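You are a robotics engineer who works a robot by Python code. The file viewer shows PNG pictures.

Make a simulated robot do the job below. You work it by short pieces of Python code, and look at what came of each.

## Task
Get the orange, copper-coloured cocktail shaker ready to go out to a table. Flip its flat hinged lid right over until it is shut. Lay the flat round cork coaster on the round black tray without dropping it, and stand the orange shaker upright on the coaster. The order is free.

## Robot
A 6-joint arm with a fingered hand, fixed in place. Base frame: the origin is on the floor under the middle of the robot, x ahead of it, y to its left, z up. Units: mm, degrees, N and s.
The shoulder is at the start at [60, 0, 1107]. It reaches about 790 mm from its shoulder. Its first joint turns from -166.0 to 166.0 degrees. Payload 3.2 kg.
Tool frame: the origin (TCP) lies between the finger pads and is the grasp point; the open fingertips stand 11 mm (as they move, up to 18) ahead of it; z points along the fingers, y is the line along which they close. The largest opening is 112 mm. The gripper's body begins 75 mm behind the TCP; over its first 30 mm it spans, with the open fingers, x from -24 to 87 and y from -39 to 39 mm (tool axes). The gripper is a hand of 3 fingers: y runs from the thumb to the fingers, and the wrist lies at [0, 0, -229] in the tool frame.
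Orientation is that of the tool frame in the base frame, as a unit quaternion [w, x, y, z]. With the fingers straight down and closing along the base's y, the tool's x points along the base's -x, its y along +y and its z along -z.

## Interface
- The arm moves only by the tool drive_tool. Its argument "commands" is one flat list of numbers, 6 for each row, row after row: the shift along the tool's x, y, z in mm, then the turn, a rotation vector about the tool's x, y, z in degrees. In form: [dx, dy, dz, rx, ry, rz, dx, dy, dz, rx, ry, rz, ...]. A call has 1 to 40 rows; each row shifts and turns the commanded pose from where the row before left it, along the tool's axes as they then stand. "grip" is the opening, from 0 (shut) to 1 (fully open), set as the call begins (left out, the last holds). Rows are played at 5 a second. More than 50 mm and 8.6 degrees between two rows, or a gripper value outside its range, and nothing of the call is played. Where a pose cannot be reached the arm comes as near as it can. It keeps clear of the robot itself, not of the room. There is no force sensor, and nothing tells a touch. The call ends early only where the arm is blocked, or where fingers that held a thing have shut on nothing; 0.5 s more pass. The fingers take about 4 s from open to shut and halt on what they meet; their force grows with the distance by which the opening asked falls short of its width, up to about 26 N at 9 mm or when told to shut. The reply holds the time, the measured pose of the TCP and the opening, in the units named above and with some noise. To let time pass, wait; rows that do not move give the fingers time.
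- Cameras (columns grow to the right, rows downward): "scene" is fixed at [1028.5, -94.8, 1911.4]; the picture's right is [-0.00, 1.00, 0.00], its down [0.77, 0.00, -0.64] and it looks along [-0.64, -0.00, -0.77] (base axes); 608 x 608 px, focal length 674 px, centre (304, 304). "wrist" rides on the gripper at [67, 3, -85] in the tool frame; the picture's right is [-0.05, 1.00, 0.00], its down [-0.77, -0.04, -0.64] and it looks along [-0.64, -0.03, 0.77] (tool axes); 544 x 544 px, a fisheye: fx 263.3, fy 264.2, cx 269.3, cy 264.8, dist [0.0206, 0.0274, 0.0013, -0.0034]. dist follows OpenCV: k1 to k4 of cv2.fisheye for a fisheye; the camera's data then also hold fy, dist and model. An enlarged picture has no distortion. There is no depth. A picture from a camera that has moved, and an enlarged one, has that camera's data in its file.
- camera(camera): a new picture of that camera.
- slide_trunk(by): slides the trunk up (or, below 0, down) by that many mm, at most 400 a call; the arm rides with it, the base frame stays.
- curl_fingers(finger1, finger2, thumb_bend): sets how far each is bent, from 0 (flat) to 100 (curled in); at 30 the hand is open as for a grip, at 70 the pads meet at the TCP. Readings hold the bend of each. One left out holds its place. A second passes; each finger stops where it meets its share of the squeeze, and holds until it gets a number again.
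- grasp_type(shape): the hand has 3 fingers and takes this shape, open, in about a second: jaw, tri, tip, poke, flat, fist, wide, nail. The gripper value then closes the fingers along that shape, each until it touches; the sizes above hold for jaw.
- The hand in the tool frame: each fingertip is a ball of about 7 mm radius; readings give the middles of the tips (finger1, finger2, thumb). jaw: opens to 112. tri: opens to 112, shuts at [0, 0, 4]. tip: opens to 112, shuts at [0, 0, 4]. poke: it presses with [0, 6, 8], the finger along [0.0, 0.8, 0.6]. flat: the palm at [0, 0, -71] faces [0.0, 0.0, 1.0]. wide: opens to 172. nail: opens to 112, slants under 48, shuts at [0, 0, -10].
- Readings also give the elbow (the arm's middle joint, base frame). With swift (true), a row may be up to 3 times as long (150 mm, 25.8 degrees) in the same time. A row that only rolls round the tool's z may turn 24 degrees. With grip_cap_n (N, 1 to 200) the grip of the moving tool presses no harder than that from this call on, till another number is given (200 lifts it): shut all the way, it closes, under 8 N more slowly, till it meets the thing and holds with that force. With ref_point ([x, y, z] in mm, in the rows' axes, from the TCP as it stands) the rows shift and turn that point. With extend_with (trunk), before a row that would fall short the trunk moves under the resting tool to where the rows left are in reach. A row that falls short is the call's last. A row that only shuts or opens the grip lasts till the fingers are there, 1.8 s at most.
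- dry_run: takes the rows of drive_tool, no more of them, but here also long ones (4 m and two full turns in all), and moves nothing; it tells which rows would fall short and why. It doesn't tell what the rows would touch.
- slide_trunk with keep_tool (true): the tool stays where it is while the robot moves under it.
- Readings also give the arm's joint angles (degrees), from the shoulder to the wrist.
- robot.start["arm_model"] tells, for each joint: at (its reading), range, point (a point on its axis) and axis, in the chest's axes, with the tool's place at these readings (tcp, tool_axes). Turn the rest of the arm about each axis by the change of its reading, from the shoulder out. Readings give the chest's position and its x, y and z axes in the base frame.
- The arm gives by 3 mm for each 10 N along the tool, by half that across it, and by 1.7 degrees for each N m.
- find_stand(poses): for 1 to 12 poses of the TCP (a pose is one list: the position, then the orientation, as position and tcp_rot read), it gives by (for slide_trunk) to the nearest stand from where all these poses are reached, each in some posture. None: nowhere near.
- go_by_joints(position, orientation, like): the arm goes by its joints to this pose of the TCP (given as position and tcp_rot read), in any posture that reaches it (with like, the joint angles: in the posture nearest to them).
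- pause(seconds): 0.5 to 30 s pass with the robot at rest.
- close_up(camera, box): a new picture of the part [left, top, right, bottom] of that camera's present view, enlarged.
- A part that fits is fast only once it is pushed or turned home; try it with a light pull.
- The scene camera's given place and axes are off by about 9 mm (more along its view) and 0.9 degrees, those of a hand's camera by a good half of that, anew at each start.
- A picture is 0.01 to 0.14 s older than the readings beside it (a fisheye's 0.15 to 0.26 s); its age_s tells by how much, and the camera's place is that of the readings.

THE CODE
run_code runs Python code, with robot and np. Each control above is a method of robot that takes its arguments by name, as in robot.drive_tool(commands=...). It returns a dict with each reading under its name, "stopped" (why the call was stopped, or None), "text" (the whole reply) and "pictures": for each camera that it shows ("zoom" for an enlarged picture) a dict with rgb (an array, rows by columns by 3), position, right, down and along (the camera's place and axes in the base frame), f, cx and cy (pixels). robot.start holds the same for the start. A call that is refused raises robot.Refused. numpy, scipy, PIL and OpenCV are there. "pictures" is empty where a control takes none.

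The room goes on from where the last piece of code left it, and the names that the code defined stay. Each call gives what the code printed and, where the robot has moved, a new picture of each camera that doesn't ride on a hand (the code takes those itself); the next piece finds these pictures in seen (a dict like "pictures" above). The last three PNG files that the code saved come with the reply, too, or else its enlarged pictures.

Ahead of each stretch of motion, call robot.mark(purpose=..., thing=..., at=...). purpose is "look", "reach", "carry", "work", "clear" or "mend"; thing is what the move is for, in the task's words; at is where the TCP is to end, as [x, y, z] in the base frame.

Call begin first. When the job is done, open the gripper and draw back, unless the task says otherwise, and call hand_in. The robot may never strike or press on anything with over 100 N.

Request:
begin()

```text
The code runs in /workdir/runs/start0.
t: 0.0
position: [214.3, -179.8, 1321.4]
tcp_rot: [0.002, 0.0, 1.0, -0.001]
width: 111.9
shape: jaw
bend: [30.0, 30.0, 30.0]
fingertips: [[10.2, 61.6, 5.1], [-9.6, 62.1, 5.3], [0.3, -62.2, 4.5]]
joint angles: [49.3, -3.2, 0.0, 66.8, -68.4, 157.7, 152.3]
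elbow: [70.3, -14.5, 1405.3]
trunk travel left (down, up): [-590.0, 0.0]
chest position: [-1.0, 0.4, 1105.9]
chest axes: [[1.0, 0.0002, 0.0001], [-0.0002, 1.0, 0.0], [-0.0001, 0.0, 1.0]]
at 0 s; pictures: scene
```

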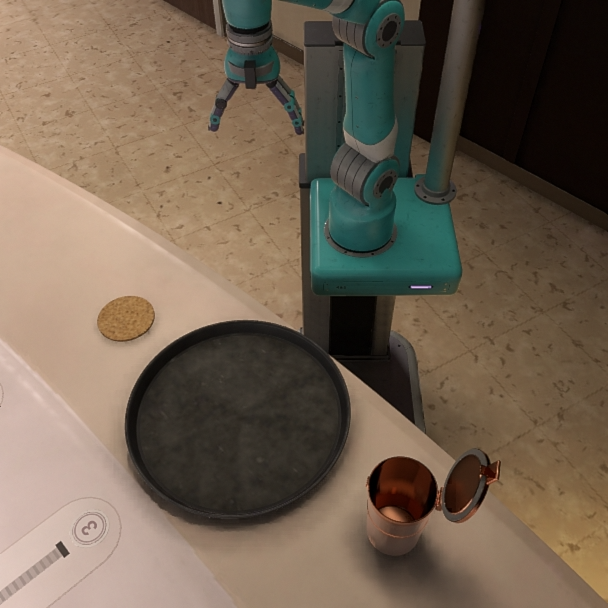

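```python
from PIL import Image
import json
print({k:(v if k!='pictures' else None) for k,v in robot.start.items()})
def save(p,name):
    Image.fromarray(np.asarray(p['rgb']).astype(np.uint8)).save(name)
def meta(p): return {k:v for k,v in p.items() if k!='rgb'}
S0=robot.start['pictures']['scene']; print(meta(S0))
r=robot.close_up(camera='scene',box=[350,420,520,590]); Z1=r['pictures']['zoom']; save(Z1,'z1.png'); print(meta(Z1))
r=robot.close_up(camera='scene',box=[76,268,176,368]); Z2=r['pictures']['zoom']; save(Z2,'z2.png'); print(meta(Z2))
r=robot.camera(camera='wrist'); W0=r['pictures']['wrist']; save(W0,'w0.png'); print(meta(W0))
```

```text
{'stopped': None, 'text': 't: 0.0\nposition: [214.3, -179.8, 1321.4]\ntcp_rot: [0.002, 0.0, 1.0, -0.001]\nwidth: 111.9\nshape: jaw\nbend: [30.0, 30.0, 30.0]\nfingertips: [[10.2, 61.6, 5.1], [-9.6, 62.1, 5.3], [0.3, -62.2, 4.5]]\njoint angles: [49.3, -3.2, 0.0, 66.8, -68.4, 157.7, 152.3]\nelbow: [70.3, -14.5, 1405.3]\ntrunk travel left (down, up): [-590.0, 0.0]\nchest position: [-1.0, 0.4, 1105.9]\nchest axes: [[1.0, 0.0002, 0.0001], [-0.0002, 1.0, 0.0], [-0.0001, 0.0, 1.0]]', 't': 0.0, 'position': [214.3, -179.8, 1321.4], 'tcp_rot': [0.002, 0.0, 1.0, -0.001], 'width': 111.9, 'shape': 'jaw', 'bend': [30.0, 30.0, 30.0], 'fingertips': [[10.2, 61.6, 5.1], [-9.6, 62.1, 5.3], [0.3, -62.2, 4.5]], 'joint angles': [49.3, -3.2, 0.0, 66.8, -68.4, 157.7, 152.3], 'elbow': [70.3, -14.5, 1405.3], 'trunk travel left (down, up)': [-590.0, 0.0], 'chest position': [-1.0, 0.4, 1105.9], 'chest axes': [[1.0, 0.0002, 0.0001], [-0.0002, 1.0, 0.0], [-0.0001, 0.0, 1.0]], 'pictures': None, 'arm_model': {'at': [49.3, -3.16, 0.0, 66.76, -68.41, 157.66, 152.29], 'range': [[-164.0, 164.0], [-84.0, 118.0], [0.0, 0.0], [2.0, 147.0], [-164.0, 164.0], [-164.0,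 164.0], [-172.0, 172.0]], 'point': [[60.1, 0.0, -152.2], [60.1, 0.0, 0.1], [56.9, 3.7, 88.7], [71.5, -13.4, 297.2], [110.5, -58.7, 364.8], [214.3, -179.3, 443.7], [214.4, -179.4, 373.7]], 'axis': [[-0.0001, 0.0, -1.0], [0.7581, 0.6521, 0.0], [0.0, 0.0, 0.0], [0.7581, 0.6521, 0.0], [0.5841, -0.6791, 0.4446], [0.7672, -0.4032, -0.4989], [0.0014, -0.0005, -1.0]], 'slides': [False, False, False, False, False, False, False], 'tcp': [214.6, -179.5, 215.0], 'tool_axes': [[-1.0, 0.0004, -0.0014], [0.0004, 1.0, -0.0005], [0.0014, -0.0005, -1.0]]}}
{'position': array([1028.5,  -94.8, 1911.4]), 'right': array([-0.0017,  1.    ,  0.    ]), 'down': array([ 0.7717,  0.0013, -0.6359]), 'along': array([-0.6359, -0.0011, -0.7717]), 'f': 674.0, 'cx': 304.0, 'cy': 304.0, 'age_s': 0.049}
{'position': array([1028.5,  -94.8, 1911.4]), 'right': array([-0.0017,  1.    ,  0.    ]), 'down': array([ 0.7717,  0.0013, -0.6359]), 'along': array([-0.6359, -0.0011, -0.7717]), 'f': 2410.7, 'cx': -164.5, 'cy': -414.9, 'age_s': 0.049}
{'position': array([1028.5,  -94.8, 1911.4]), 'right': array([-0.0017,  1.    ,  0.    ]), 'down': array([ 0.7717,  0.0013, -0.6359]), 'along': array([-0.6359, -0.0011, -0.7717]), 'f': 4098.2, 'cx': 1386.2, 'cy': 218.9, 'age_s': 0.049}
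{'position': array([ 147.2, -174.2, 1406.5]), 'right': array([ 0.0481,  0.9988, -0.0011]), 'down': array([ 0.7696, -0.0363,  0.6376]), 'along': array([ 0.6368, -0.0316, -0.7704]), 'f': 263.3, 'cx': 269.3, 'cy': 264.8, 'fy': 264.2, 'dist': array([ 0.0206,  0.0274,  0.0013, -0.0034]), 'model': 'fisheye', 'age_s': 0.213}
at 0 s; pictures: z1.png, z2.png, w0.png
```

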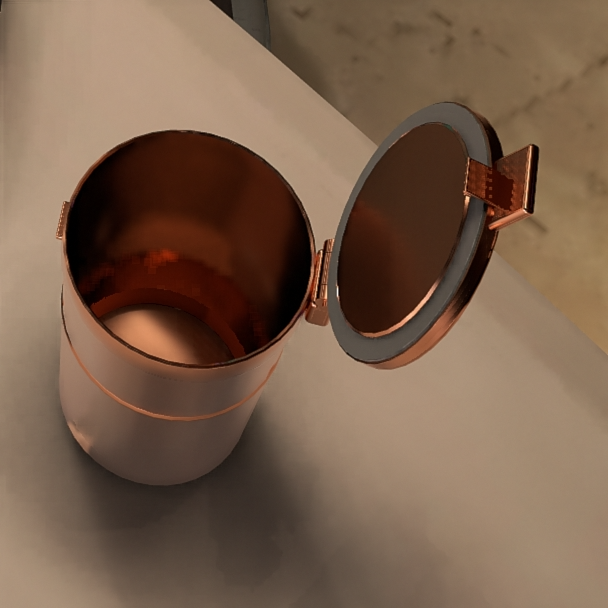

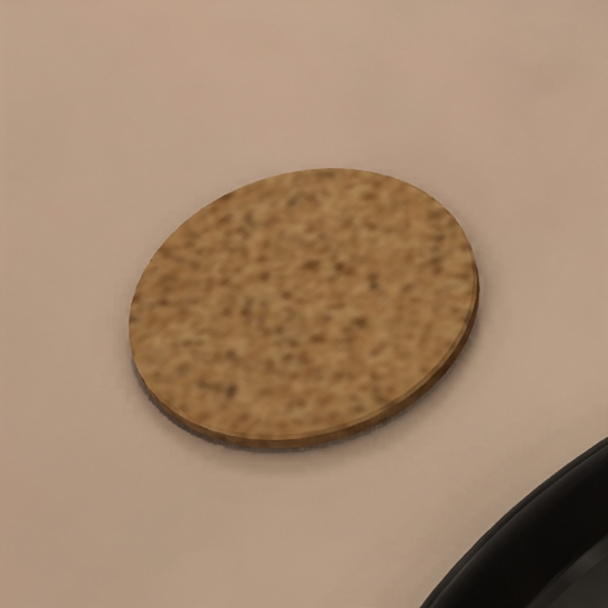

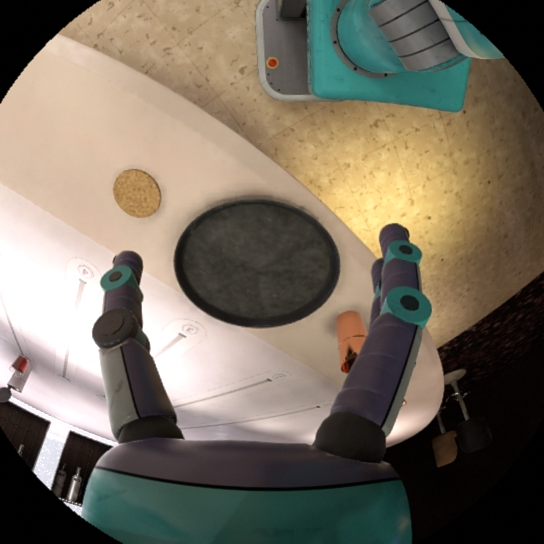

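```python
r=robot.close_up(camera='wrist',box=[92,148,182,238]); WZ1=r['pictures']['zoom']; save(WZ1,'wz1.png'); print(meta(WZ1))
r=robot.close_up(camera='wrist',box=[162,168,352,358]); WZ2=r['pictures']['zoom']; save(WZ2,'wz2.png'); print(meta(WZ2))
r=robot.close_up(camera='wrist',box=[305,295,395,385]); WZ3=r['pictures']['zoom']; save(WZ3,'wz3.png'); print(meta(WZ3))
```

```text
{'position': array([ 147.2, -174.2, 1406.5]), 'right': array([ 0.0481,  0.9988, -0.0011]), 'down': array([ 0.7696, -0.0363,  0.6376]), 'along': array([ 0.6368, -0.0316, -0.7704]), 'f': 1099.3, 'cx': 922.4, 'cy': 632.4, 'age_s': 0.213}
{'position': array([ 147.2, -174.2, 1406.5]), 'right': array([ 0.0481,  0.9988, -0.0011]), 'down': array([ 0.7696, -0.0363,  0.6376]), 'along': array([ 0.6368, -0.0316, -0.7704]), 'f': 687.4, 'cx': 309.8, 'cy': 277.3, 'age_s': 0.213}
{'position': array([ 147.2, -174.2, 1406.5]), 'right': array([ 0.0481,  0.9988, -0.0011]), 'down': array([ 0.7696, -0.0363,  0.6376]), 'along': array([ 0.6368, -0.0316, -0.7704]), 'f': 1313.4, 'cx': -180.3, 'cy': -148.8, 'age_s': 0.213}
at 0 s; pictures: wz1.png, wz2.png, wz3.png
```

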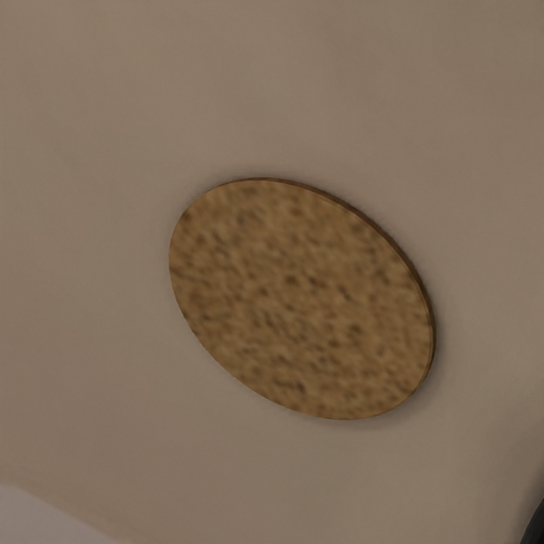

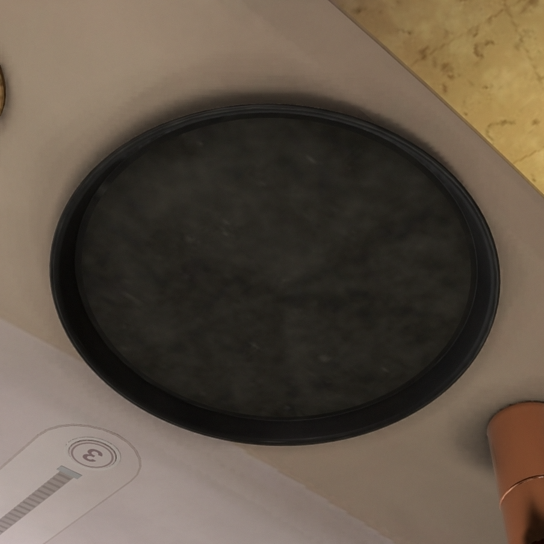

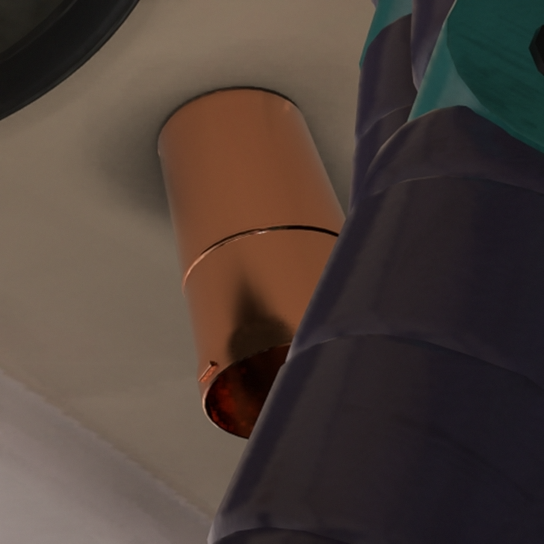

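```python
import cv2
from scipy.spatial.transform import Rotation as Rot
from scipy.optimize import least_squares
np.set_printoptions(precision=2,suppress=True,linewidth=160)
def ray(p,u,v):
    if p.get('model')=='fisheye':
        K=np.array([[p['f'],0,p['cx']],[0,p['fy'],p['cy']],[0,0,1.]])
        x,y=cv2.fisheye.undistortPoints(np.array([[[u,v]]],float),K,np.array(p['dist'],float))[0,0]
    else:
        x=(u-p['cx'])/p['f']; y=(v-p['cy'])/p['f']
    d=np.array(p['right'])*x+np.array(p['down'])*y+np.array(p['along'])
    return np.array(p['position'],float),d/np.linalg.norm(d)
def proj(p,P):
    P=np.atleast_2d(P)-np.array(p['position'])
    c=np.stack([P@np.array(p['right']),P@np.array(p['down']),P@np.array(p['along'])],1)
    if p.get('model')=='fisheye':
        r=np.hypot(c[:,0],c[:,1]); th=np.arctan2(r,c[:,2]); k=p['dist']
        td=th*(1+k[0]*th**2+k[1]*th**4+k[2]*th**6+k[3]*th**8)
        return np.stack([p['f']*td*c[:,0]/r+p['cx'],p['fy']*td*c[:,1]/r+p['cy']],1)
    return np.stack([p['f']*c[:,0]/c[:,2]+p['cx'],p['f']*c[:,1]/c[:,2]+p['cy']],1)
def onz(p,u,v,z):
    o,d=ray(p,u,v); return o+d*(z-o[2])/d[2]
def tri(*obs):
    A=np.zeros((3,3));b=np.zeros(3);L=[]
    for p,u,v in obs:
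        o,d=ray(p,u,v);M=np.eye(3)-np.outer(d,d);A+=M;b+=M@o;L.append((o,M))
    X=np.linalg.solve(A,b);return X,[round(float(np.linalg.norm(M@(X-o))),1) for o,M in L]
print('coaster',tri((Z2,303,303),(WZ1,301,299)))
print('coaster spot',tri((Z2,230,390),(WZ1,299,386)))
print('tray',tri((S0,238,418),(WZ2,277,283)))
print('3',tri((S0,90,528),(WZ2,93,455)))
print('slider',tri((S0,62,548),(WZ2,68,473)))
print('catch',tri((Z1,63,220),(WZ3,208,372)))
def contour(p,maskfn):
    m=maskfn(np.asarray(p['rgb']).astype(float)).astype(np.uint8)
    m=cv2.morphologyEx(m,cv2.MORPH_CLOSE,np.ones((5,5)))
    cs,_=cv2.findContours(m,cv2.RETR_EXTERNAL,cv2.CHAIN_APPROX_NONE)
    return max(cs,key=cv2.contourArea)[:,0,:].astype(float)
def circ(P):
    A=np.c_[2*P[:,0],2*P[:,1],np.ones(len(P))];s=np.linalg.lstsq(A,(P[:,:2]**2).sum(1),rcond=None)[0]
    r=np.sqrt(s[2]+s[0]**2+s[1]**2);return np.array([s[0],s[1],r,np.std(np.hypot(P[:,0]-s[0],P[:,1]-s[1])-r)])
cork=lambda a:(a[...,2]/(a[...,0]+1)<0.58)&(a[...,0]>50)
c1=contour(Z2,cork);c2=contour(WZ1,cork)
for z in (840,860,870,880,890,900,920):
    print(z,circ(np.array([onz(Z2,u,v,z) for u,v in c1])),circ(np.array([onz(WZ1,u,v,z) for u,v in c2])))
```

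```text
coaster (array([ 305.56, -410.87, 1001.54]), [8.2, 8.2])
coaster spot (array([ 339.27, -424.43, 1005.09]), [7.9, 7.9])
tray (array([ 497.17, -208.19,  987.62]), [9.5, 9.5])
3 (array([ 679.17, -395.73, 1011.79]), [9.4, 9.4])
slider (array([ 706.27, -427.28, 1011.87]), [9.1, 9.1])
catch (array([ 668.68,  -27.19, 1124.96]), [10.9, 10.9])
840 [ 183.15 -456.53   58.53    0.71] [ 372.82 -517.71   67.6     0.55]
860 [ 198.93 -449.78   57.44    0.69] [ 364.85 -505.59   65.21    0.53]
870 [ 206.82 -446.4    56.89    0.69] [ 360.87 -499.52   64.02    0.52]
880 [ 214.71 -443.03   56.34    0.68] [ 356.89 -493.46   62.82    0.51]
890 [ 222.6  -439.65   55.8     0.67] [ 352.91 -487.39   61.63    0.5 ]
900 [ 230.49 -436.27   55.25    0.67] [ 348.92 -481.33   60.44    0.49]
920 [ 246.27 -429.52   54.16    0.65] [ 340.96 -469.2    58.05    0.47]
at 0 s; pictures: none, as the robot has not moved
```

```python
def zoom(cam,box,name=None):
    p=robot.close_up(camera=cam,box=[float(b) for b in box])['pictures']['zoom']
    if name: save(p,name)
    return p
Z3=zoom('scene',[195,50,315,170],'z3.png')
Z4=zoom('scene',[420,435,520,535],'z4.png')
Z5=zoom('scene',[115,298,361,544],'z5.png')
def RofQ(q): return Rot.from_quat([q[1],q[2],q[3],q[0]]).as_matrix()
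def QofR(R):
    q=Rot.from_matrix(R).as_quat(); return [float(q[3]),float(q[0]),float(q[1]),float(q[2])]
def tips(r): return np.array(r['position'])+np.array(r['fingertips'])@RofQ(r['tcp_rot']).T
print(tips(robot.start),proj(Z3,tips(robot.start)),proj(W0,tips(robot.start)), Z3['f'])
```

```text
[[ 204.12 -118.21 1316.14]
 [ 223.92 -117.71 1316.01]
 [ 214.02 -242.01 1317.02]] [[475.89 392.25]
 [476.54 434.75]
 [ 42.45 410.15]] [[404.86 228.13]
 [395.4  263.33]
 [132.52 258.05]] 3415.1
at 0 s; pictures: z3.png, z4.png, z5.png
```

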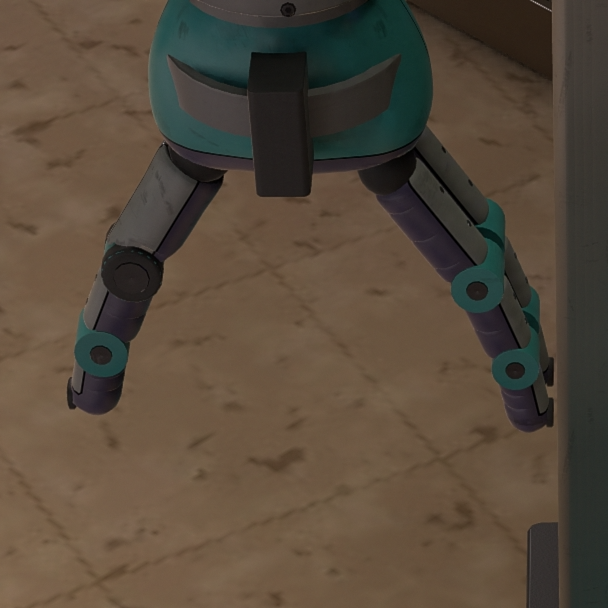

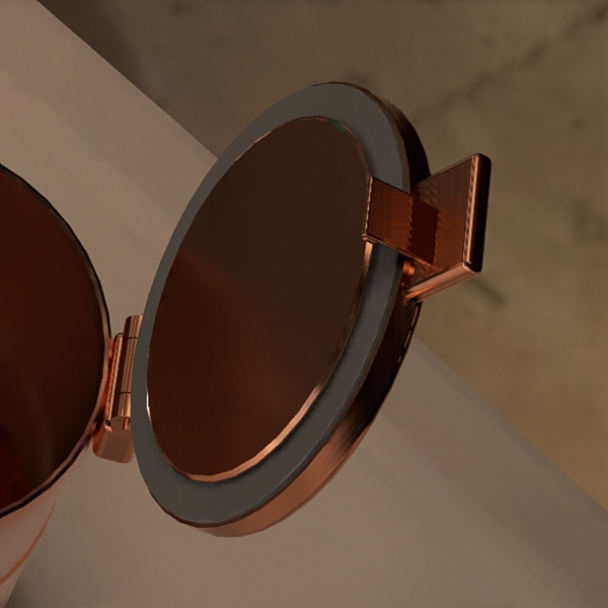

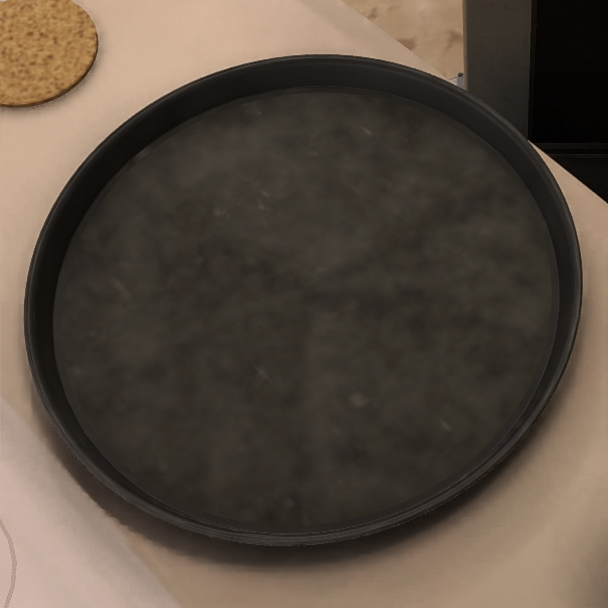

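```python
WZ4=zoom('wrist',[60,225,160,325],'wz4.png')
WZ5=zoom('wrist',[345,205,445,305],'wz5.png')
print(proj(WZ4,tips(robot.start)),proj(WZ5,tips(robot.start)),WZ4['f'],WZ5['f'])
Z6=zoom('scene',[20,485,130,595],'z6.png')
```

```text
[[1509.73   77.58]
 [1462.66  218.33]
 [ 420.54  197.28]] [[ 297.65  152.82]
 [ 243.59  314.48]
 [-953.33  290.29]] 962.7 1105.7
at 0 s; pictures: wz4.png, wz5.png, z6.png
```

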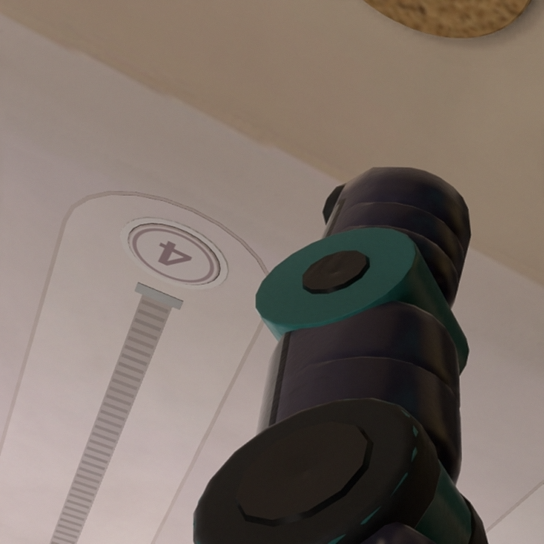

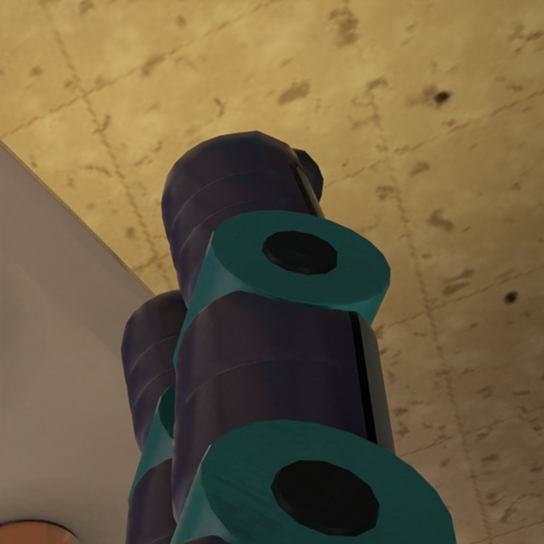

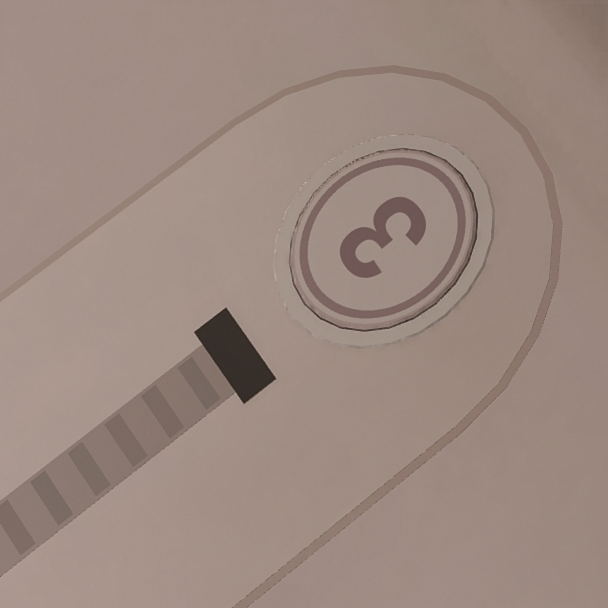

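```python
AM=robot.start['arm_model']
def fk(q,chest=np.array([-1.0,0.4,1105.9]),full=False):
    R=np.eye(3);t=np.zeros(3);pts=[]
    for i in range(7):
        a=np.array(AM['axis'][i],float);p=np.array(AM['point'][i],float)
        pts.append(R@p+t+chest)
        if np.linalg.norm(a)<0.5: continue
        Ri=Rot.from_rotvec(a/np.linalg.norm(a)*np.radians(q[i]-AM['at'][i])).as_matrix()
        t=t+R@(p-Ri@p);R=R@Ri
    P=R@np.array(AM['tcp'])+t+chest;RR=R@np.array(AM['tool_axes']).T
    return (P,RR,pts) if full else (P,RR)
IDX=[0,1,3,4,5,6]
def ik(P,R,q0,chest=np.array([-1.0,0.4,1105.9])):
    def f(x):
        q=np.zeros(7);q[IDX]=x;p,r=fk(q,chest)
        return np.r_[p-P,300*Rot.from_matrix(r@R.T).as_rotvec()]
    s=least_squares(f,np.array(q0,float)[IDX]);q=np.zeros(7);q[IDX]=s.x
    return q,np.linalg.norm(s.fun)
print(fk(robot.start['joint angles']))
# camera correction: params in camera axes (shift mm, rot deg)
def corr(p,c):
    B=np.stack([p['right'],p['down'],p['along']],1).astype(float)
    U,_,Vt=np.linalg.svd(B);B=U@Vt
    B2=B@Rot.from_rotvec(np.radians(c[3:6])).as_matrix()
    q=dict(p);q['position']=np.array(p['position'])+B@c[:3];q['right'],q['down'],q['along']=B2.T
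    return q
def is_scene(p): return p['position'][2]>1900
CS=np.zeros(6);CW=np.zeros(6)
def C(p): return corr(p,CS if is_scene(p) else CW)
T0=tips(robot.start)
known=[(Z3,97,391,T0[2],1.0),(Z3,528,409,T0[1],1.0),(WZ4,398,228,T0[2],0.8),(WZ5,240,203,T0[0],0.8)]
shared=[[(Z2,303,303),(WZ1,301,299)],[(Z2,230,390),(WZ1,299,386)],[(Z6,383,237),(WZ2,93,455)],[(Z6,235,355),(WZ2,68,473)],
 [(Z1,63,220),(WZ3,208,372)],[(Z5,367,131),(WZ2,311,160)],[(Z5,261,373),(WZ2,255,346)]]
def ang_res(p,u,v,X):
    o,d=ray(p,u,v);w=X-o;L=np.linalg.norm(w);return np.cross(d,w/L),L
def ba():
    X0=np.concatenate([tri(*[(C(p),u,v) for p,u,v in s])[0] for s in shared])
    def f(x):
        cs,cw=x[:6],x[6:12];res=[cs[:3]/np.array([5,5,8]),cs[3:]/0.52,cw[:3]/3.2,cw[3:]/0.3]
        for p,u,v,X,sg in known:
            e,L=ang_res(corr(p,cs if is_scene(p) else cw),u,v,X);res.append(e*L/sg)
        for i,s in enumerate(shared):
            for p,u,v in s:
                e,L=ang_res(corr(p,cs if is_scene(p) else cw),u,v,x[12+3*i:15+3*i]);res.append(e*L/0.8)
        return np.concatenate(res)
    s=least_squares(f,np.r_[CS,CW,X0],loss='soft_l1',f_scale=2)
    cov=np.linalg.inv(s.jac.T@s.jac);return s.x,np.sqrt(np.diag(cov)),s.cost
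x,sd,cost=ba();CS,CW=x[:6],x[6:12];print(CS,CW,cost,sd[:15])
for s in shared: print(tri(*[(C(p),u,v) for p,u,v in s]))
for z in (995,1000,1005,1010):
    print(z,circ(np.array([onz(C(Z2),u,v,z) for u,v in c1[::5]])),circ(np.array([onz(C(WZ1),u,v,z) for u,v in c2[::5]])))
rim=[(180,130),(220,138),(260,160),(290,192),(312,238),(315,270),(305,308),(280,340),(245,361),(200,368),(160,361),(120,340),(85,305),(66,262),(65,225),(80,180),(110,150),(145,134)]
for z in (1120,1130,1140,1150):
    print(z,circ(np.array([onz(C(Z1),u,v,z) for u,v in rim])))
```

```text
(array([ 213.56, -178.8 , 1320.91]), array([[-1.,  0.,  0.],
       [ 0.,  1.,  0.],
       [-0.,  0., -1.]]))
[-4.98  1.37 -1.95 -0.33 -0.61  0.15] [ 3.78 -3.77 -2.44  0.09  0.07 -0.2 ] 4.906870008899396 [4.03 4.17 6.29 0.24 0.23 0.25 0.92 0.76 1.03 0.26 0.25 0.22 2.01 2.3  3.13]
(array([ 307.22, -425.31,  985.91]), [0.0, 0.0])
(array([ 342.07, -438.64,  990.63]), [0.2, 0.2])
(array([ 687.11, -405.15, 1004.2 ]), [0.4, 0.4])
(array([ 715.82, -436.5 , 1003.51]), [0.6, 0.6])
(array([ 670.66,  -30.69, 1118.57]), [0.1, 0.1])
(array([ 381.16, -180.92,  990.15]), [0.1, 0.1])
(array([ 560.4 , -237.14,  989.41]), [0.3, 0.3])
995 [ 314.84 -421.61   50.      0.54] [ 306.79 -419.31   49.04    0.39]
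1000 [ 318.74 -419.86   49.72    0.53] [ 304.8  -416.28   48.44    0.39]
1005 [ 322.65 -418.1    49.45    0.53] [ 302.81 -413.25   47.85    0.38]
1010 [ 326.55 -416.35   49.18    0.53] [ 300.81 -410.22   47.25    0.38]
1120 [680.56  12.25  43.16   0.43]
1130 [684.99  10.83  42.61   0.43]
1140 [689.41   9.42  42.07   0.42]
1150 [693.83   8.    41.52   0.42]
at 0 s; pictures: none, as the robot has not moved
```

```python
base=[(60,400),(66,425),(80,447),(100,466),(130,481),(160,486),(190,482),(215,468),(235,445)]
baseW=[(158,146),(165,123),(185,104),(210,92),(240,86),(270,90),(292,100)]
for z in (980,985,990): print('base',z,circ(np.array([onz(C(Z1),u,v,z) for u,v in base])),circ(np.array([onz(C(WZ3),u,v,z) for u,v in baseW])))
ring=[(62,310),(70,345),(90,378),(120,402),(150,414),(185,419),(220,413),(250,397),(272,373)]
for z in (1060,1070,1080): print('ring',z,circ(np.array([onz(C(Z1),u,v,z) for u,v in ring])))
zr=1126
print('hinge',onz(C(Z4),134,317,zr+3),onz(C(Z4),120,425,zr+3),'catch',onz(C(Z1),67,203,zr-6),onz(C(Z1),60,238,zr-6))
dark=lambda a:a.mean(2)<75
tr=[(320,55),(400,66),(470,93),(530,143),(570,210),(582,275),(570,360),(530,430),(470,490),(380,534),(290,545),(200,535),(120,500),(60,435),(28,360),(25,300),(50,215),(110,140),(180,90),(250,63)]
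trW=[(265,104),(340,113),(410,143),(470,198),(499,265),(490,330),(440,394),(370,432),(280,445),(190,431),(110,385),(62,320),(51,260),(75,190),(130,141),(200,111)]
for z in (1005,1010,1015): print('tray',z,circ(np.array([onz(C(Z5),u,v,z) for u,v in tr])),circ(np.array([onz(C(WZ2),u,v,z) for u,v in trW])))
# lid underside outer edge (grey ring outer)
lid=[(330,82),(365,92),(392,125),(408,175),(400,280),(380,345),(345,410),(300,470),(255,511),(210,528),(175,518),(145,480),(132,420),(135,350),(152,290),(185,220),(225,155),(270,107),(300,89)]
rc=circ(np.array([onz(C(Z1),u,v,zr) for u,v in rim]));print(rc)
def lidres(x):
    yaw,ang,rl,hd,hz=x;u=np.array([np.sin(np.radians(yaw)),np.cos(np.radians(yaw)),0]);a=np.radians(ang)
    H=np.array([rc[0],rc[1],zr+hz])+hd*u;e=-u*np.cos(a)+np.array([0,0,1])*np.sin(a);n=u*np.sin(a)+np.array([0,0,1])*np.cos(a)
    c=H+hd*e-hz*n;out=[]
    for uu,vv in lid:
        o,d=ray(C(Z4),uu,vv);P=o+d*((c-o)@n)/(d@n);out.append(np.linalg.norm(P-c)-rl)
    return np.r_[out,(hz-2)/3]
s=least_squares(lidres,[10,120,43,48,2]);print(s.x,s.fun)
R0=np.diag([-1.,1,-1])
q=robot.start['joint angles']
for P in ([308,-423,1090],[308,-423,1000],[497,-218,1005]):
    q,e=ik(np.array(P,float),R0,q);print(P,q,e)
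```

```text
base 980 [678.88  12.77  36.75   0.16] [689.83  14.66  36.66   0.38]
base 985 [680.76  12.17  36.55   0.16] [683.41  12.49  36.23   0.37]
base 990 [682.65  11.56  36.35   0.16] [676.99  10.32  35.8    0.37]
ring 1060 [678.12  13.14  41.04   0.19]
ring 1070 [682.26  11.81  40.56   0.18]
ring 1080 [686.4   10.49  40.08   0.18]
hinge [ 682.49   59.18 1129.  ] [ 705.07   53.65 1129.  ] catch [ 664.95  -28.95 1120.  ] [ 677.91  -32.08 1120.  ]
tray 1005 [ 501.62 -212.98  173.19    0.83] [ 504.94 -213.69  173.06    0.73]
tray 1010 [ 504.54 -212.36  172.23    0.82] [ 500.42 -213.15  170.9     0.72]
tray 1015 [ 507.45 -211.74  171.28    0.82] [ 495.91 -212.61  168.74    0.71]
[683.22  11.4   42.83   0.43]
[ 14.63 115.21  43.98  48.59   3.98] [ 0.22 -0.26 -0.56  0.14  0.38  0.51 -0.45 -0.6   0.13  0.36 -0.1  -0.3  -0.08  0.82  0.19 -1.08 -0.3   0.52  0.49  0.66]
[308, -423, 1090] [ 59.55  43.64   0.    48.95 -33.51 105.87 176.94] 2.41028011847299e-13
[308, -423, 1000] [ 59.55  45.5    0.    65.15 -23.55  82.14 186.9 ] 2.893368490209603e-13
[497, -218, 1005] [ 26.51  44.79   0.    65.39 -23.78  82.74 219.72] 2.4508460493685637e-13
at 0 s; pictures: none, as the robot has not moved
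```

```python
from scipy.spatial.transform import Slerp
from scipy.interpolate import CubicSpline
def ori(phi,a=0,roll=0):
    p,a=np.radians([phi,a]);z=np.array([np.sin(a)*np.cos(p),np.sin(a)*np.sin(p),-np.cos(a)]);x=np.array([np.cos(a)*np.cos(p),np.cos(a)*np.sin(p),np.sin(a)])
    return np.stack([x,np.cross(z,x),z],1)@Rot.from_euler('z',roll,degrees=True).as_matrix()
CP=np.array(robot.start['position'],float);CR=RofQ(robot.start['tcp_rot']);LAST=robot.start
def rows_of(poses):
    p,R=CP,CR;rows=[]
    for P,Q in poses:
        rows+=list(R.T@(np.array(P)-p))+list(np.degrees(Rot.from_matrix(R.T@Q).as_rotvec()));p,R=np.array(P,float),Q
    return [float(v) for v in rows]
def timed(fn,v=40,w=7.5,acc=0.33,N=400):
    # fn(s)->(P,R); rows with eased ends
    ss=np.linspace(0,1,N+1);ps=[fn(s) for s in ss]
    d=[max(np.linalg.norm(b[0]-a[0])/v,np.degrees(Rot.from_matrix(a[1].T@b[1]).magnitude())/w,1e-9) for a,b in zip(ps,ps[1:])]
    L=np.r_[0,np.cumsum(d)];n=1
    while True:
        st=np.array([min(1,acc*(i+0.7),acc*(n-i-0.3)) for i in range(n)])
        if st.sum()>=L[-1]:break
        n+=1
    return [fn(float(np.interp(c,L,ss))) for c in np.cumsum(st)/st.sum()*L[-1]]
def bez(pts,s):
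    pts=[np.array(p,float) for p in pts]
    while len(pts)>1: pts=[a*(1-s)+b*s for a,b in zip(pts,pts[1:])]
    return pts[0]
def path(ctrl,R1=None,r0=0,r1=1,P0=None,Rs=None,**k):
    P0=CP if P0 is None else P0;Rs=CR if Rs is None else Rs;R1=Rs if R1 is None else R1
    rv=Rot.from_matrix(Rs.T@R1).as_rotvec()
    def fn(s):
        t=np.clip((s-r0)/(r1-r0),0,1)
        if r0>0 or r1<1: t=t*t*(3-2*t)
        return bez([P0]+list(ctrl),s),Rs@Rot.from_rotvec(rv*t).as_matrix()
    return timed(fn,**k)
def show(r):
    print({k:r[k] for k in ('t','stopped','position','tcp_rot','width','bend','fingertips','joint angles','chest position') if k in r})
    print('err',np.array(r['position'])-CP,np.degrees(Rot.from_matrix(RofQ(r['tcp_rot'])@CR.T).as_rotvec()))
def go(poses,**k):
    global CP,CR,LAST
    r=robot.drive_tool(commands=rows_of(poses),**k);CP,CR=np.array(poses[-1][0],float),poses[-1][1];LAST=r;show(r)
    if r['stopped']: print(r['text'])
    return r
def check(poses,step=2):
    q=LAST['joint angles'];ch=np.array(LAST['chest position'])
    for i,(P,R) in enumerate(poses):
        q,e=ik(P,R,q,ch)
        if i%step==0 or i==len(poses)-1: print(i,P,q,round(e,1))
ps=path([[300,-400,1240],[308,-423,1070]],ori(225))
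check(ps);print(robot.dry_run(commands=rows_of(ps))['text'])
robot.mark(purpose='reach',thing='cork coaster',at=[308,-423,1000])
r=go(ps)
W1=robot.camera(camera='wrist')['pictures']['wrist'];save(W1,'w1.png');R1=r
```

```text
0 [ 217.22 -187.29 1318.58] [ 49.96  -1.86   0.    65.94 -66.62 155.73 152.58] 0.0
2 [ 235.24 -233.64 1298.78] [ 53.11   5.75   0.    61.9  -59.06 146.77 151.92] 0.0
4 [ 258.82 -294.41 1264.42] [ 55.95  16.79   0.    54.99 -52.63 138.35 147.81] 0.0
6 [ 279.9  -348.94 1219.66] [ 57.75  27.75   0.    48.16 -47.57 131.   142.44] 0.0
8 [ 296.51 -392.25 1162.62] [ 58.87  36.81   0.    45.42 -41.33 120.84 138.04] 0.0
10 [ 306.05 -417.58 1098.61] [ 59.43  42.     0.    50.12 -33.8  106.5  135.63] 0.0
12 [ 308. -423. 1070.] [ 59.55  43.35   0.    53.84 -30.62  99.6  134.83] 0.0
every row is in reach
fingertips at the last pose, as now bent (base frame): [[257.0, -385.0, 1065.0], [271.0, -371.0, 1065.0], [352.0, -467.0, 1066.0]]
{'t': 3.0, 'stopped': None, 'position': [307.8, -422.3, 1070.1], 'tcp_rot': [0.001, -0.381, 0.924, 0.003], 'width': 111.9, 'bend': [30.0, 30.0, 30.0], 'fingertips': [[10.2, 61.6, 5.1], [-9.6, 62.1, 5.3], [0.3, -62.2, 4.5]], 'joint angles': [59.6, 43.3, 0.0, 54.1, -30.6, 99.8, 134.7], 'chest position': [-1.1, 0.4, 1105.9]}
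err [-0.2  0.7  0.1] [ 0.36  0.03 -0.18]
at 3 s; pictures: scene, w1.png
```

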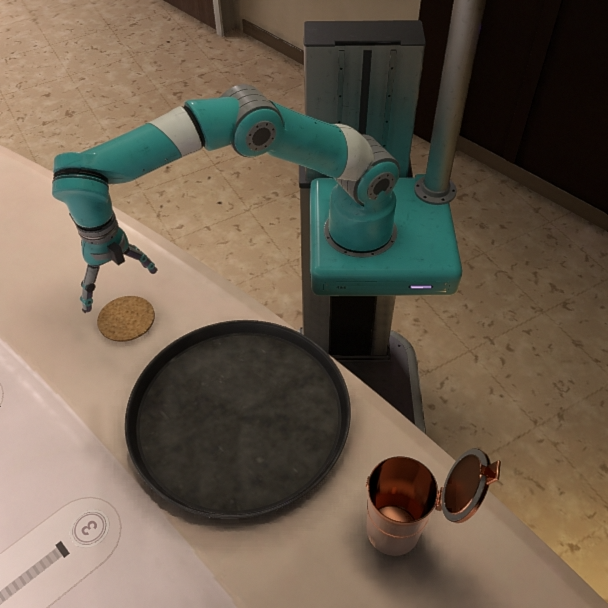

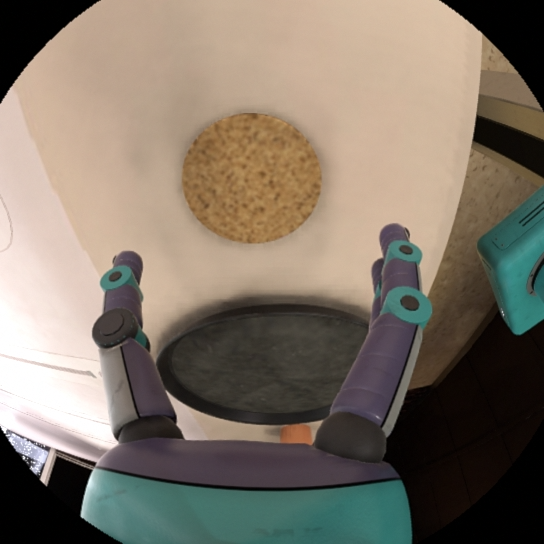

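```python
WZ6=zoom('wrist',[167,93,337,263],'wz6.png')
Z7=zoom('scene',[65,240,175,350],'z7.png')
print(proj(C(Z7),tips(R1)))
c3=contour(WZ6,cork)
for z in (985,988,990,992,995):
    print(z,circ(np.array([onz(C(Z2),u,v,z) for u,v in c1[::5]])),circ(np.array([onz(C(WZ1),u,v,z) for u,v in c2[::5]])),circ(np.array([onz(C(WZ6),u,v,z) for u,v in c3[::5]])))
WZ7=zoom('wrist',[205,75,295,165],'wz7.png')
```

```text
[[436.97 143.48]
 [476.7  176.76]
 [110.98 382.32]]
985 [ 307.03 -425.12   50.54    0.54] [ 310.78 -425.37   50.23    0.4 ] [ 312.61 -427.8    48.53    0.17]
988 [ 309.37 -424.07   50.38    0.54] [ 309.58 -423.55   49.87    0.4 ] [ 311.56 -428.48   47.67    0.16]
990 [ 310.93 -423.37   50.27    0.54] [ 308.79 -422.34   49.64    0.4 ] [ 310.85 -428.93   47.09    0.16]
992 [ 312.5  -422.67   50.16    0.54] [ 307.99 -421.13   49.4     0.4 ] [ 310.15 -429.38   46.52    0.16]
995 [ 314.84 -421.61   50.      0.54] [ 306.79 -419.31   49.04    0.39] [ 309.09 -430.06   45.65    0.16]
at 3 s; pictures: wz6.png, z7.png, wz7.png
```

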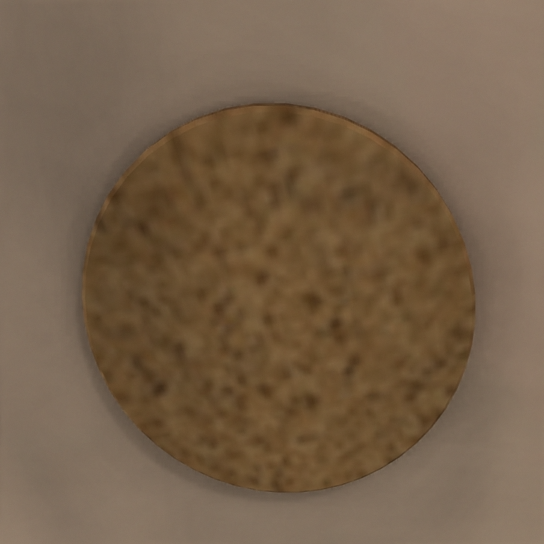

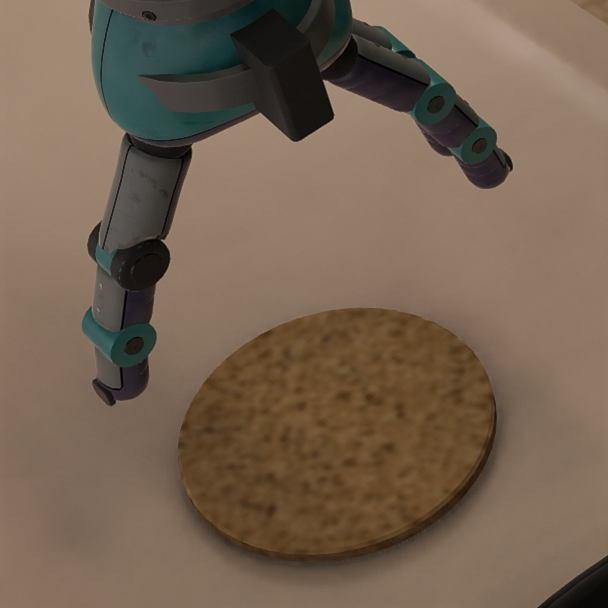

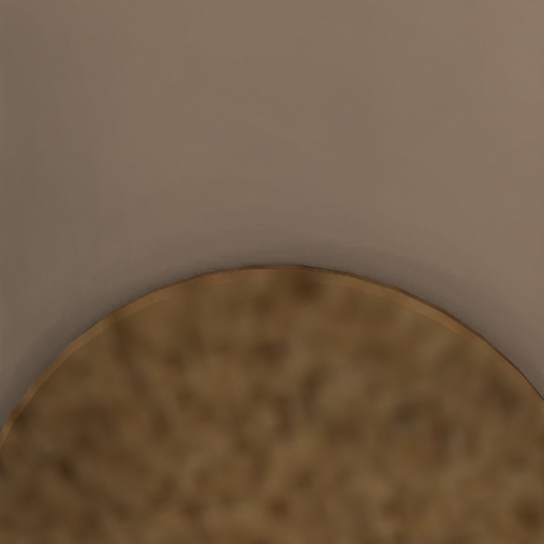

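```python
def rect(p,c,z,half=55,res=0.25):
    g=np.arange(-half,half,res);X,Y=np.meshgrid(c[0]+g,c[1]+g);uv=proj(p,np.c_[X.ravel(),Y.ravel(),np.full(X.size,z)]).astype(np.float32)
    return cv2.remap(np.asarray(p['rgb']).astype(np.uint8),uv[:,0].reshape(X.shape),uv[:,1].reshape(X.shape),cv2.INTER_LINEAR)
def bp(im):
    g=im.astype(np.float32).mean(2);return cv2.GaussianBlur(g,(0,0),2.5)-cv2.GaussianBlur(g,(0,0),12)
def cork_match(views,z=985):
    ims=[];cs=[]
    for p in views:
        cc=circ(np.array([onz(C(p),u,v,z) for u,v in contour(p,cork)[::5]]));cs.append(cc);ims.append(rect(C(p),cc,z))
    yy,xx=np.mgrid[:440,:440];mask=(np.hypot(xx-220,yy-220)<160).astype(np.uint8)
    P=np.array([[100,220],[340,220],[220,100],[220,340]],float);out=[[] for _ in P]
    for p,im,cc in zip(views,ims,cs):
        rho,M=cv2.findTransformECC(bp(ims[0]),bp(im),np.eye(2,3,dtype=np.float32),cv2.MOTION_AFFINE,(3,200,1e-6),mask,1)
        print(rho,M.ravel())
        Q=P@M[:,:2].T+M[:,2];W=np.c_[cc[0]-55+Q[:,0]*.25,cc[1]-55+Q[:,1]*.25,np.full(4,z)]
        for i,uv in enumerate(proj(C(p),W)): out[i].append((p,uv[0],uv[1]))
    Image.fromarray(np.hstack(ims)).save('rect.png')
    return out
cm=cork_match([WZ6,WZ1,Z2])
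T1=tips(R1)
known+= [(Z7,124,379,T1[2],1.0),(Z7,487,166,T1[1],1.0)]
other=shared[2:]
def key(p): return tuple(np.round(np.array(p['position'])/4))
POSES=[robot.start,R1]
def pose_id(p):
    if is_scene(p): return -1
    return int(np.argmin([np.linalg.norm(np.array(r['position'])+RofQ(r['tcp_rot'])@np.array([67,3,-85])-p['position']) for r in POSES]))
def ba2(groups):
    S=[(s,sg) for g,sg in groups for s in g];n=len(POSES)
    X0=np.concatenate([tri(*[(C(p),u,v) for p,u,v in s])[0] for s,_ in S]);o=12+6*n
    def f(x):
        cs,cw=x[:6],x[6:12];pe=x[12:o].reshape(n,6);cache={}
        def cam(p):
            if id(p) not in cache:
                i=pose_id(p);cache[id(p)]=corr(p,cs if i<0 else cw+pe[i])
            return cache[id(p)]
        res=[cs[:3]/np.array([5,5,8]),cs[3:]/0.52,cw[:3]/3.2,cw[3:]/0.3,(pe[:,:3]/0.3).ravel(),(pe[:,3:]/0.12).ravel()]
        for p,u,v,X,sg in known:
            e,L=ang_res(cam(p),u,v,X);res.append(e*L/sg)
        for i,(s,sg) in enumerate(S):
            for p,u,v in s:
                e,L=ang_res(cam(p),u,v,x[o+3*i:o+3+3*i]);res.append(e*L/sg)
        zz=x[o+2:o+12:3];res.append((zz-zz.mean())/0.1)
        return np.concatenate(res)
    s=least_squares(f,np.r_[CS,CW,np.zeros(6*n),X0],loss='soft_l1',f_scale=2,max_nfev=40)
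    sd=np.sqrt(np.diag(np.linalg.inv(s.jac.T@s.jac)))
    print('CS',s.x[:6],'CW',s.x[6:12],sd[6:12],'cost',s.cost);print(s.x[12:o].reshape(n,6));print(np.c_[s.x[o:].reshape(-1,3),sd[o:].reshape(-1,3)])
    return s.x[:6],s.x[6:12],s.x[o:].reshape(-1,3)
CS,CW,XX=ba2([(cm,0.15),(other,0.8)])
zc=XX[:4,2].mean();print(zc,circ(np.array([onz(C(WZ6),u,v,zc-0.8) for u,v in c3[::5]])))
```

```text
0.9999999982103625 [ 1. -0.  0. -0.  1.  0.]
0.9960035502587726 [  1.02   0.    -2.8   -0.01   1.02 -11.03]
Traceback (most recent call last):
  File "code10", line 19, in <module>
    cm=cork_match([WZ6,WZ1,Z2])
  File "code10", line 13, in cork_match
    rho,M=cv2.findTransformECC(bp(ims[0]),bp(im),np.eye(2,3,dtype=np.float32),cv2.MOTION_AFFINE,(3,200,1e-6),mask,1)
          ~~~~~~~~~~~~~~~~~~~~^^^^^^^^^^^^^^^^^^^^^^^^^^^^^^^^^^^^^^^^^^^^^^^^^^^^^^^^^^^^^^^^^^^^^^^^^^^^^^^^^^^^^^
cv2.error: OpenCV(4.12.0) /io/opencv/modules/video/src/ecc.cpp:589: error: (-7:Iterations do not converge) The algorithm stopped before its convergence. The correlation is going to be minimized. Images may be uncorrelated or non-overlapped in function 'findTransformECC'
at 3 s; pictures: none, as the robot has not moved
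```

```python
def cork_match(views,z=985,cents=None):
    ims=[];cs=[]
    for i,p in enumerate(views):
        cc=circ(np.array([onz(C(p),u,v,z) for u,v in contour(p,cork)[::5]])) if cents is None else cents
        cs.append(cc);ims.append(rect(C(p),cc,z))
    yy,xx=np.mgrid[:440,:440];mask=(np.hypot(xx-220,yy-220)<160).astype(np.uint8)
    P=np.array([[100,220],[340,220],[220,100],[220,340]],float);out=[[] for _ in P]
    for p,im,cc in zip(views,ims,cs):
        m=cv2.matchTemplate(bp(im),bp(ims[0])[120:320,120:320],cv2.TM_CCOEFF_NORMED);loc=cv2.minMaxLoc(m)[3]
        M=np.eye(2,3,dtype=np.float32);M[:,2]=np.array(loc)-120
        rho,M=cv2.findTransformECC(bp(ims[0]),bp(im),M,cv2.MOTION_AFFINE,(3,200,1e-6),mask,1)
        print(rho,M.ravel())
        Q=P@M[:,:2].T+M[:,2];W=np.c_[cc[0]-55+Q[:,0]*.25,cc[1]-55+Q[:,1]*.25,np.full(4,z)]
        for i,uv in enumerate(proj(C(p),W)): out[i].append((p,uv[0],uv[1]))
    Image.fromarray(np.hstack(ims)).save('rect.png')
    return out
cm=cork_match([WZ6,WZ1,Z2])
T1=tips(R1)
known+= [(Z7,124,379,T1[2],1.0),(Z7,487,166,T1[1],1.0)]
other=shared[2:]
POSES=[robot.start,R1]
def pose_id(p):
    if is_scene(p): return -1
    return int(np.argmin([np.linalg.norm(np.array(r['position'])+RofQ(r['tcp_rot'])@np.array([67,3,-85])-p['position']) for r in POSES]))
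def ba2(groups):
    S=[(s,sg) for g,sg in groups for s in g];n=len(POSES)
    X0=np.concatenate([tri(*[(C(p),u,v) for p,u,v in s])[0] for s,_ in S]);o=12+6*n
    def f(x):
        cs,cw=x[:6],x[6:12];pe=x[12:o].reshape(n,6);cache={}
        def cam(p):
            if id(p) not in cache:
                i=pose_id(p);cache[id(p)]=corr(p,cs if i<0 else cw+pe[i])
            return cache[id(p)]
        res=[cs[:3]/np.array([5,5,8]),cs[3:]/0.52,cw[:3]/3.2,cw[3:]/0.3,(pe[:,:3]/0.3).ravel(),(pe[:,3:]/0.12).ravel()]
        for p,u,v,X,sg in known:
            e,L=ang_res(cam(p),u,v,X);res.append(e*L/sg)
        for i,(s,sg) in enumerate(S):
            for p,u,v in s:
                e,L=ang_res(cam(p),u,v,x[o+3*i:o+3+3*i]);res.append(e*L/sg)
        zz=x[o+2:o+12:3];res.append((zz-zz.mean())/0.1)
        return np.concatenate(res)
    s=least_squares(f,np.r_[CS,CW,np.zeros(6*n),X0],loss='soft_l1',f_scale=2,max_nfev=40)
    sd=np.sqrt(np.diag(np.linalg.inv(s.jac.T@s.jac)))
    print('CS',s.x[:6],'CW',s.x[6:12],sd[6:12],'cost',s.cost);print(s.x[12:o].reshape(n,6));print(np.c_[s.x[o:].reshape(-1,3),sd[o:].reshape(-1,3)])
    return s.x[:6],s.x[6:12],s.x[o:].reshape(-1,3)
CS,CW,XX=ba2([(cm,0.15),(other,0.8)])
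zc=XX[:4,2].mean();print(zc,circ(np.array([onz(C(WZ6),u,v,zc-0.8) for u,v in c3[::5]])))
```

```text
0.9999999982103625 [ 1. -0.  0. -0.  1.  0.]
0.9960038340099312 [  1.02   0.    -2.8   -0.01   1.02 -11.03]
0.995978984737478 [  1.02   0.   -15.97  -0.     1.02  -7.62]
CS [ -1.56  -2.19 -14.42  -0.7   -0.74   0.02] CW [ 4.34 -3.59 -6.13  0.08  0.16 -0.14] [0.82 0.7  0.91 0.18 0.16 0.18] cost 22.179346103768015
[[-0.14 -0.01  0.3  -0.02 -0.02 -0.09]
 [ 0.17 -0.02 -0.36  0.03  0.05  0.06]]
[[ 280.26 -427.83  985.29    0.82    0.68    1.04]
 [ 341.49 -427.97  985.33    0.81    0.68    1.05]
 [ 310.84 -458.54  985.32    0.84    0.71    1.05]
 [ 310.93 -397.24  985.3     0.8     0.65    1.04]
 [ 694.18 -407.43 1000.78    1.5     1.45    1.87]
 [ 723.36 -439.22 1000.11    1.56    1.55    1.93]
 [ 676.04  -27.53 1117.66    1.95    1.4     1.78]
 [ 383.82 -180.44  985.36    1.19    0.87    1.5 ]
 [ 565.56 -237.12  985.54    1.37    1.1     1.69]]
985.3117321547213 [ 311.6  -427.81   49.52    0.17]
at 3 s; pictures: rect.png
```

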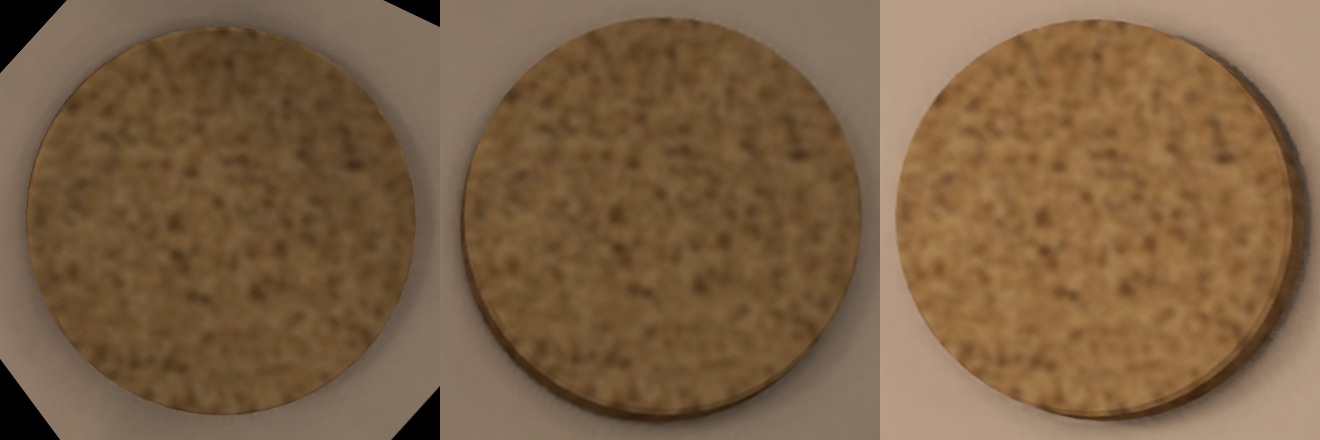

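```python
r=go(path([[311.6,-428,1030],[311.6,-428.2,1000]],v=25));R2=r;POSES.append(r)
W2=robot.camera(camera='wrist')['pictures']['wrist'];save(W2,'w2.png')
WZ8=zoom('wrist',[105,85,415,395],'wz8.png')
Z8=zoom('scene',[76,258,186,368],'z8.png')
T2=tips(r);print(T2,proj(C(Z8),T2),proj(C(WZ8),T2))
```

```text
{'t': 4.6, 'stopped': None, 'position': [311.7, -428.1, 998.7], 'tcp_rot': [0.001, -0.381, 0.924, 0.003], 'width': 111.9, 'bend': [30.0, 30.0, 30.0], 'fingertips': [[10.2, 61.6, 5.1], [-9.6, 62.1, 5.3], [0.3, -62.2, 4.5]], 'joint angles': [59.6, 47.1, 0.0, 62.3, -24.2, 84.1, 141.2], 'chest position': [-0.9, 0.2, 1105.9]}
err [ 0.1  0.1 -1.3] [ 0.36  0.03 -0.18]
[[ 261.04 -391.56  993.85]
 [ 274.74 -377.25  993.74]
 [ 355.33 -472.4   993.9 ]] [[406.4  187.93]
 [444.07 220.7 ]
 [100.29 420.99]] [[465.5  283.71]
 [451.47 330.85]
 [ 93.29 322.23]]
at 5 s; pictures: scene, w2.png, wz8.png, z8.png
```

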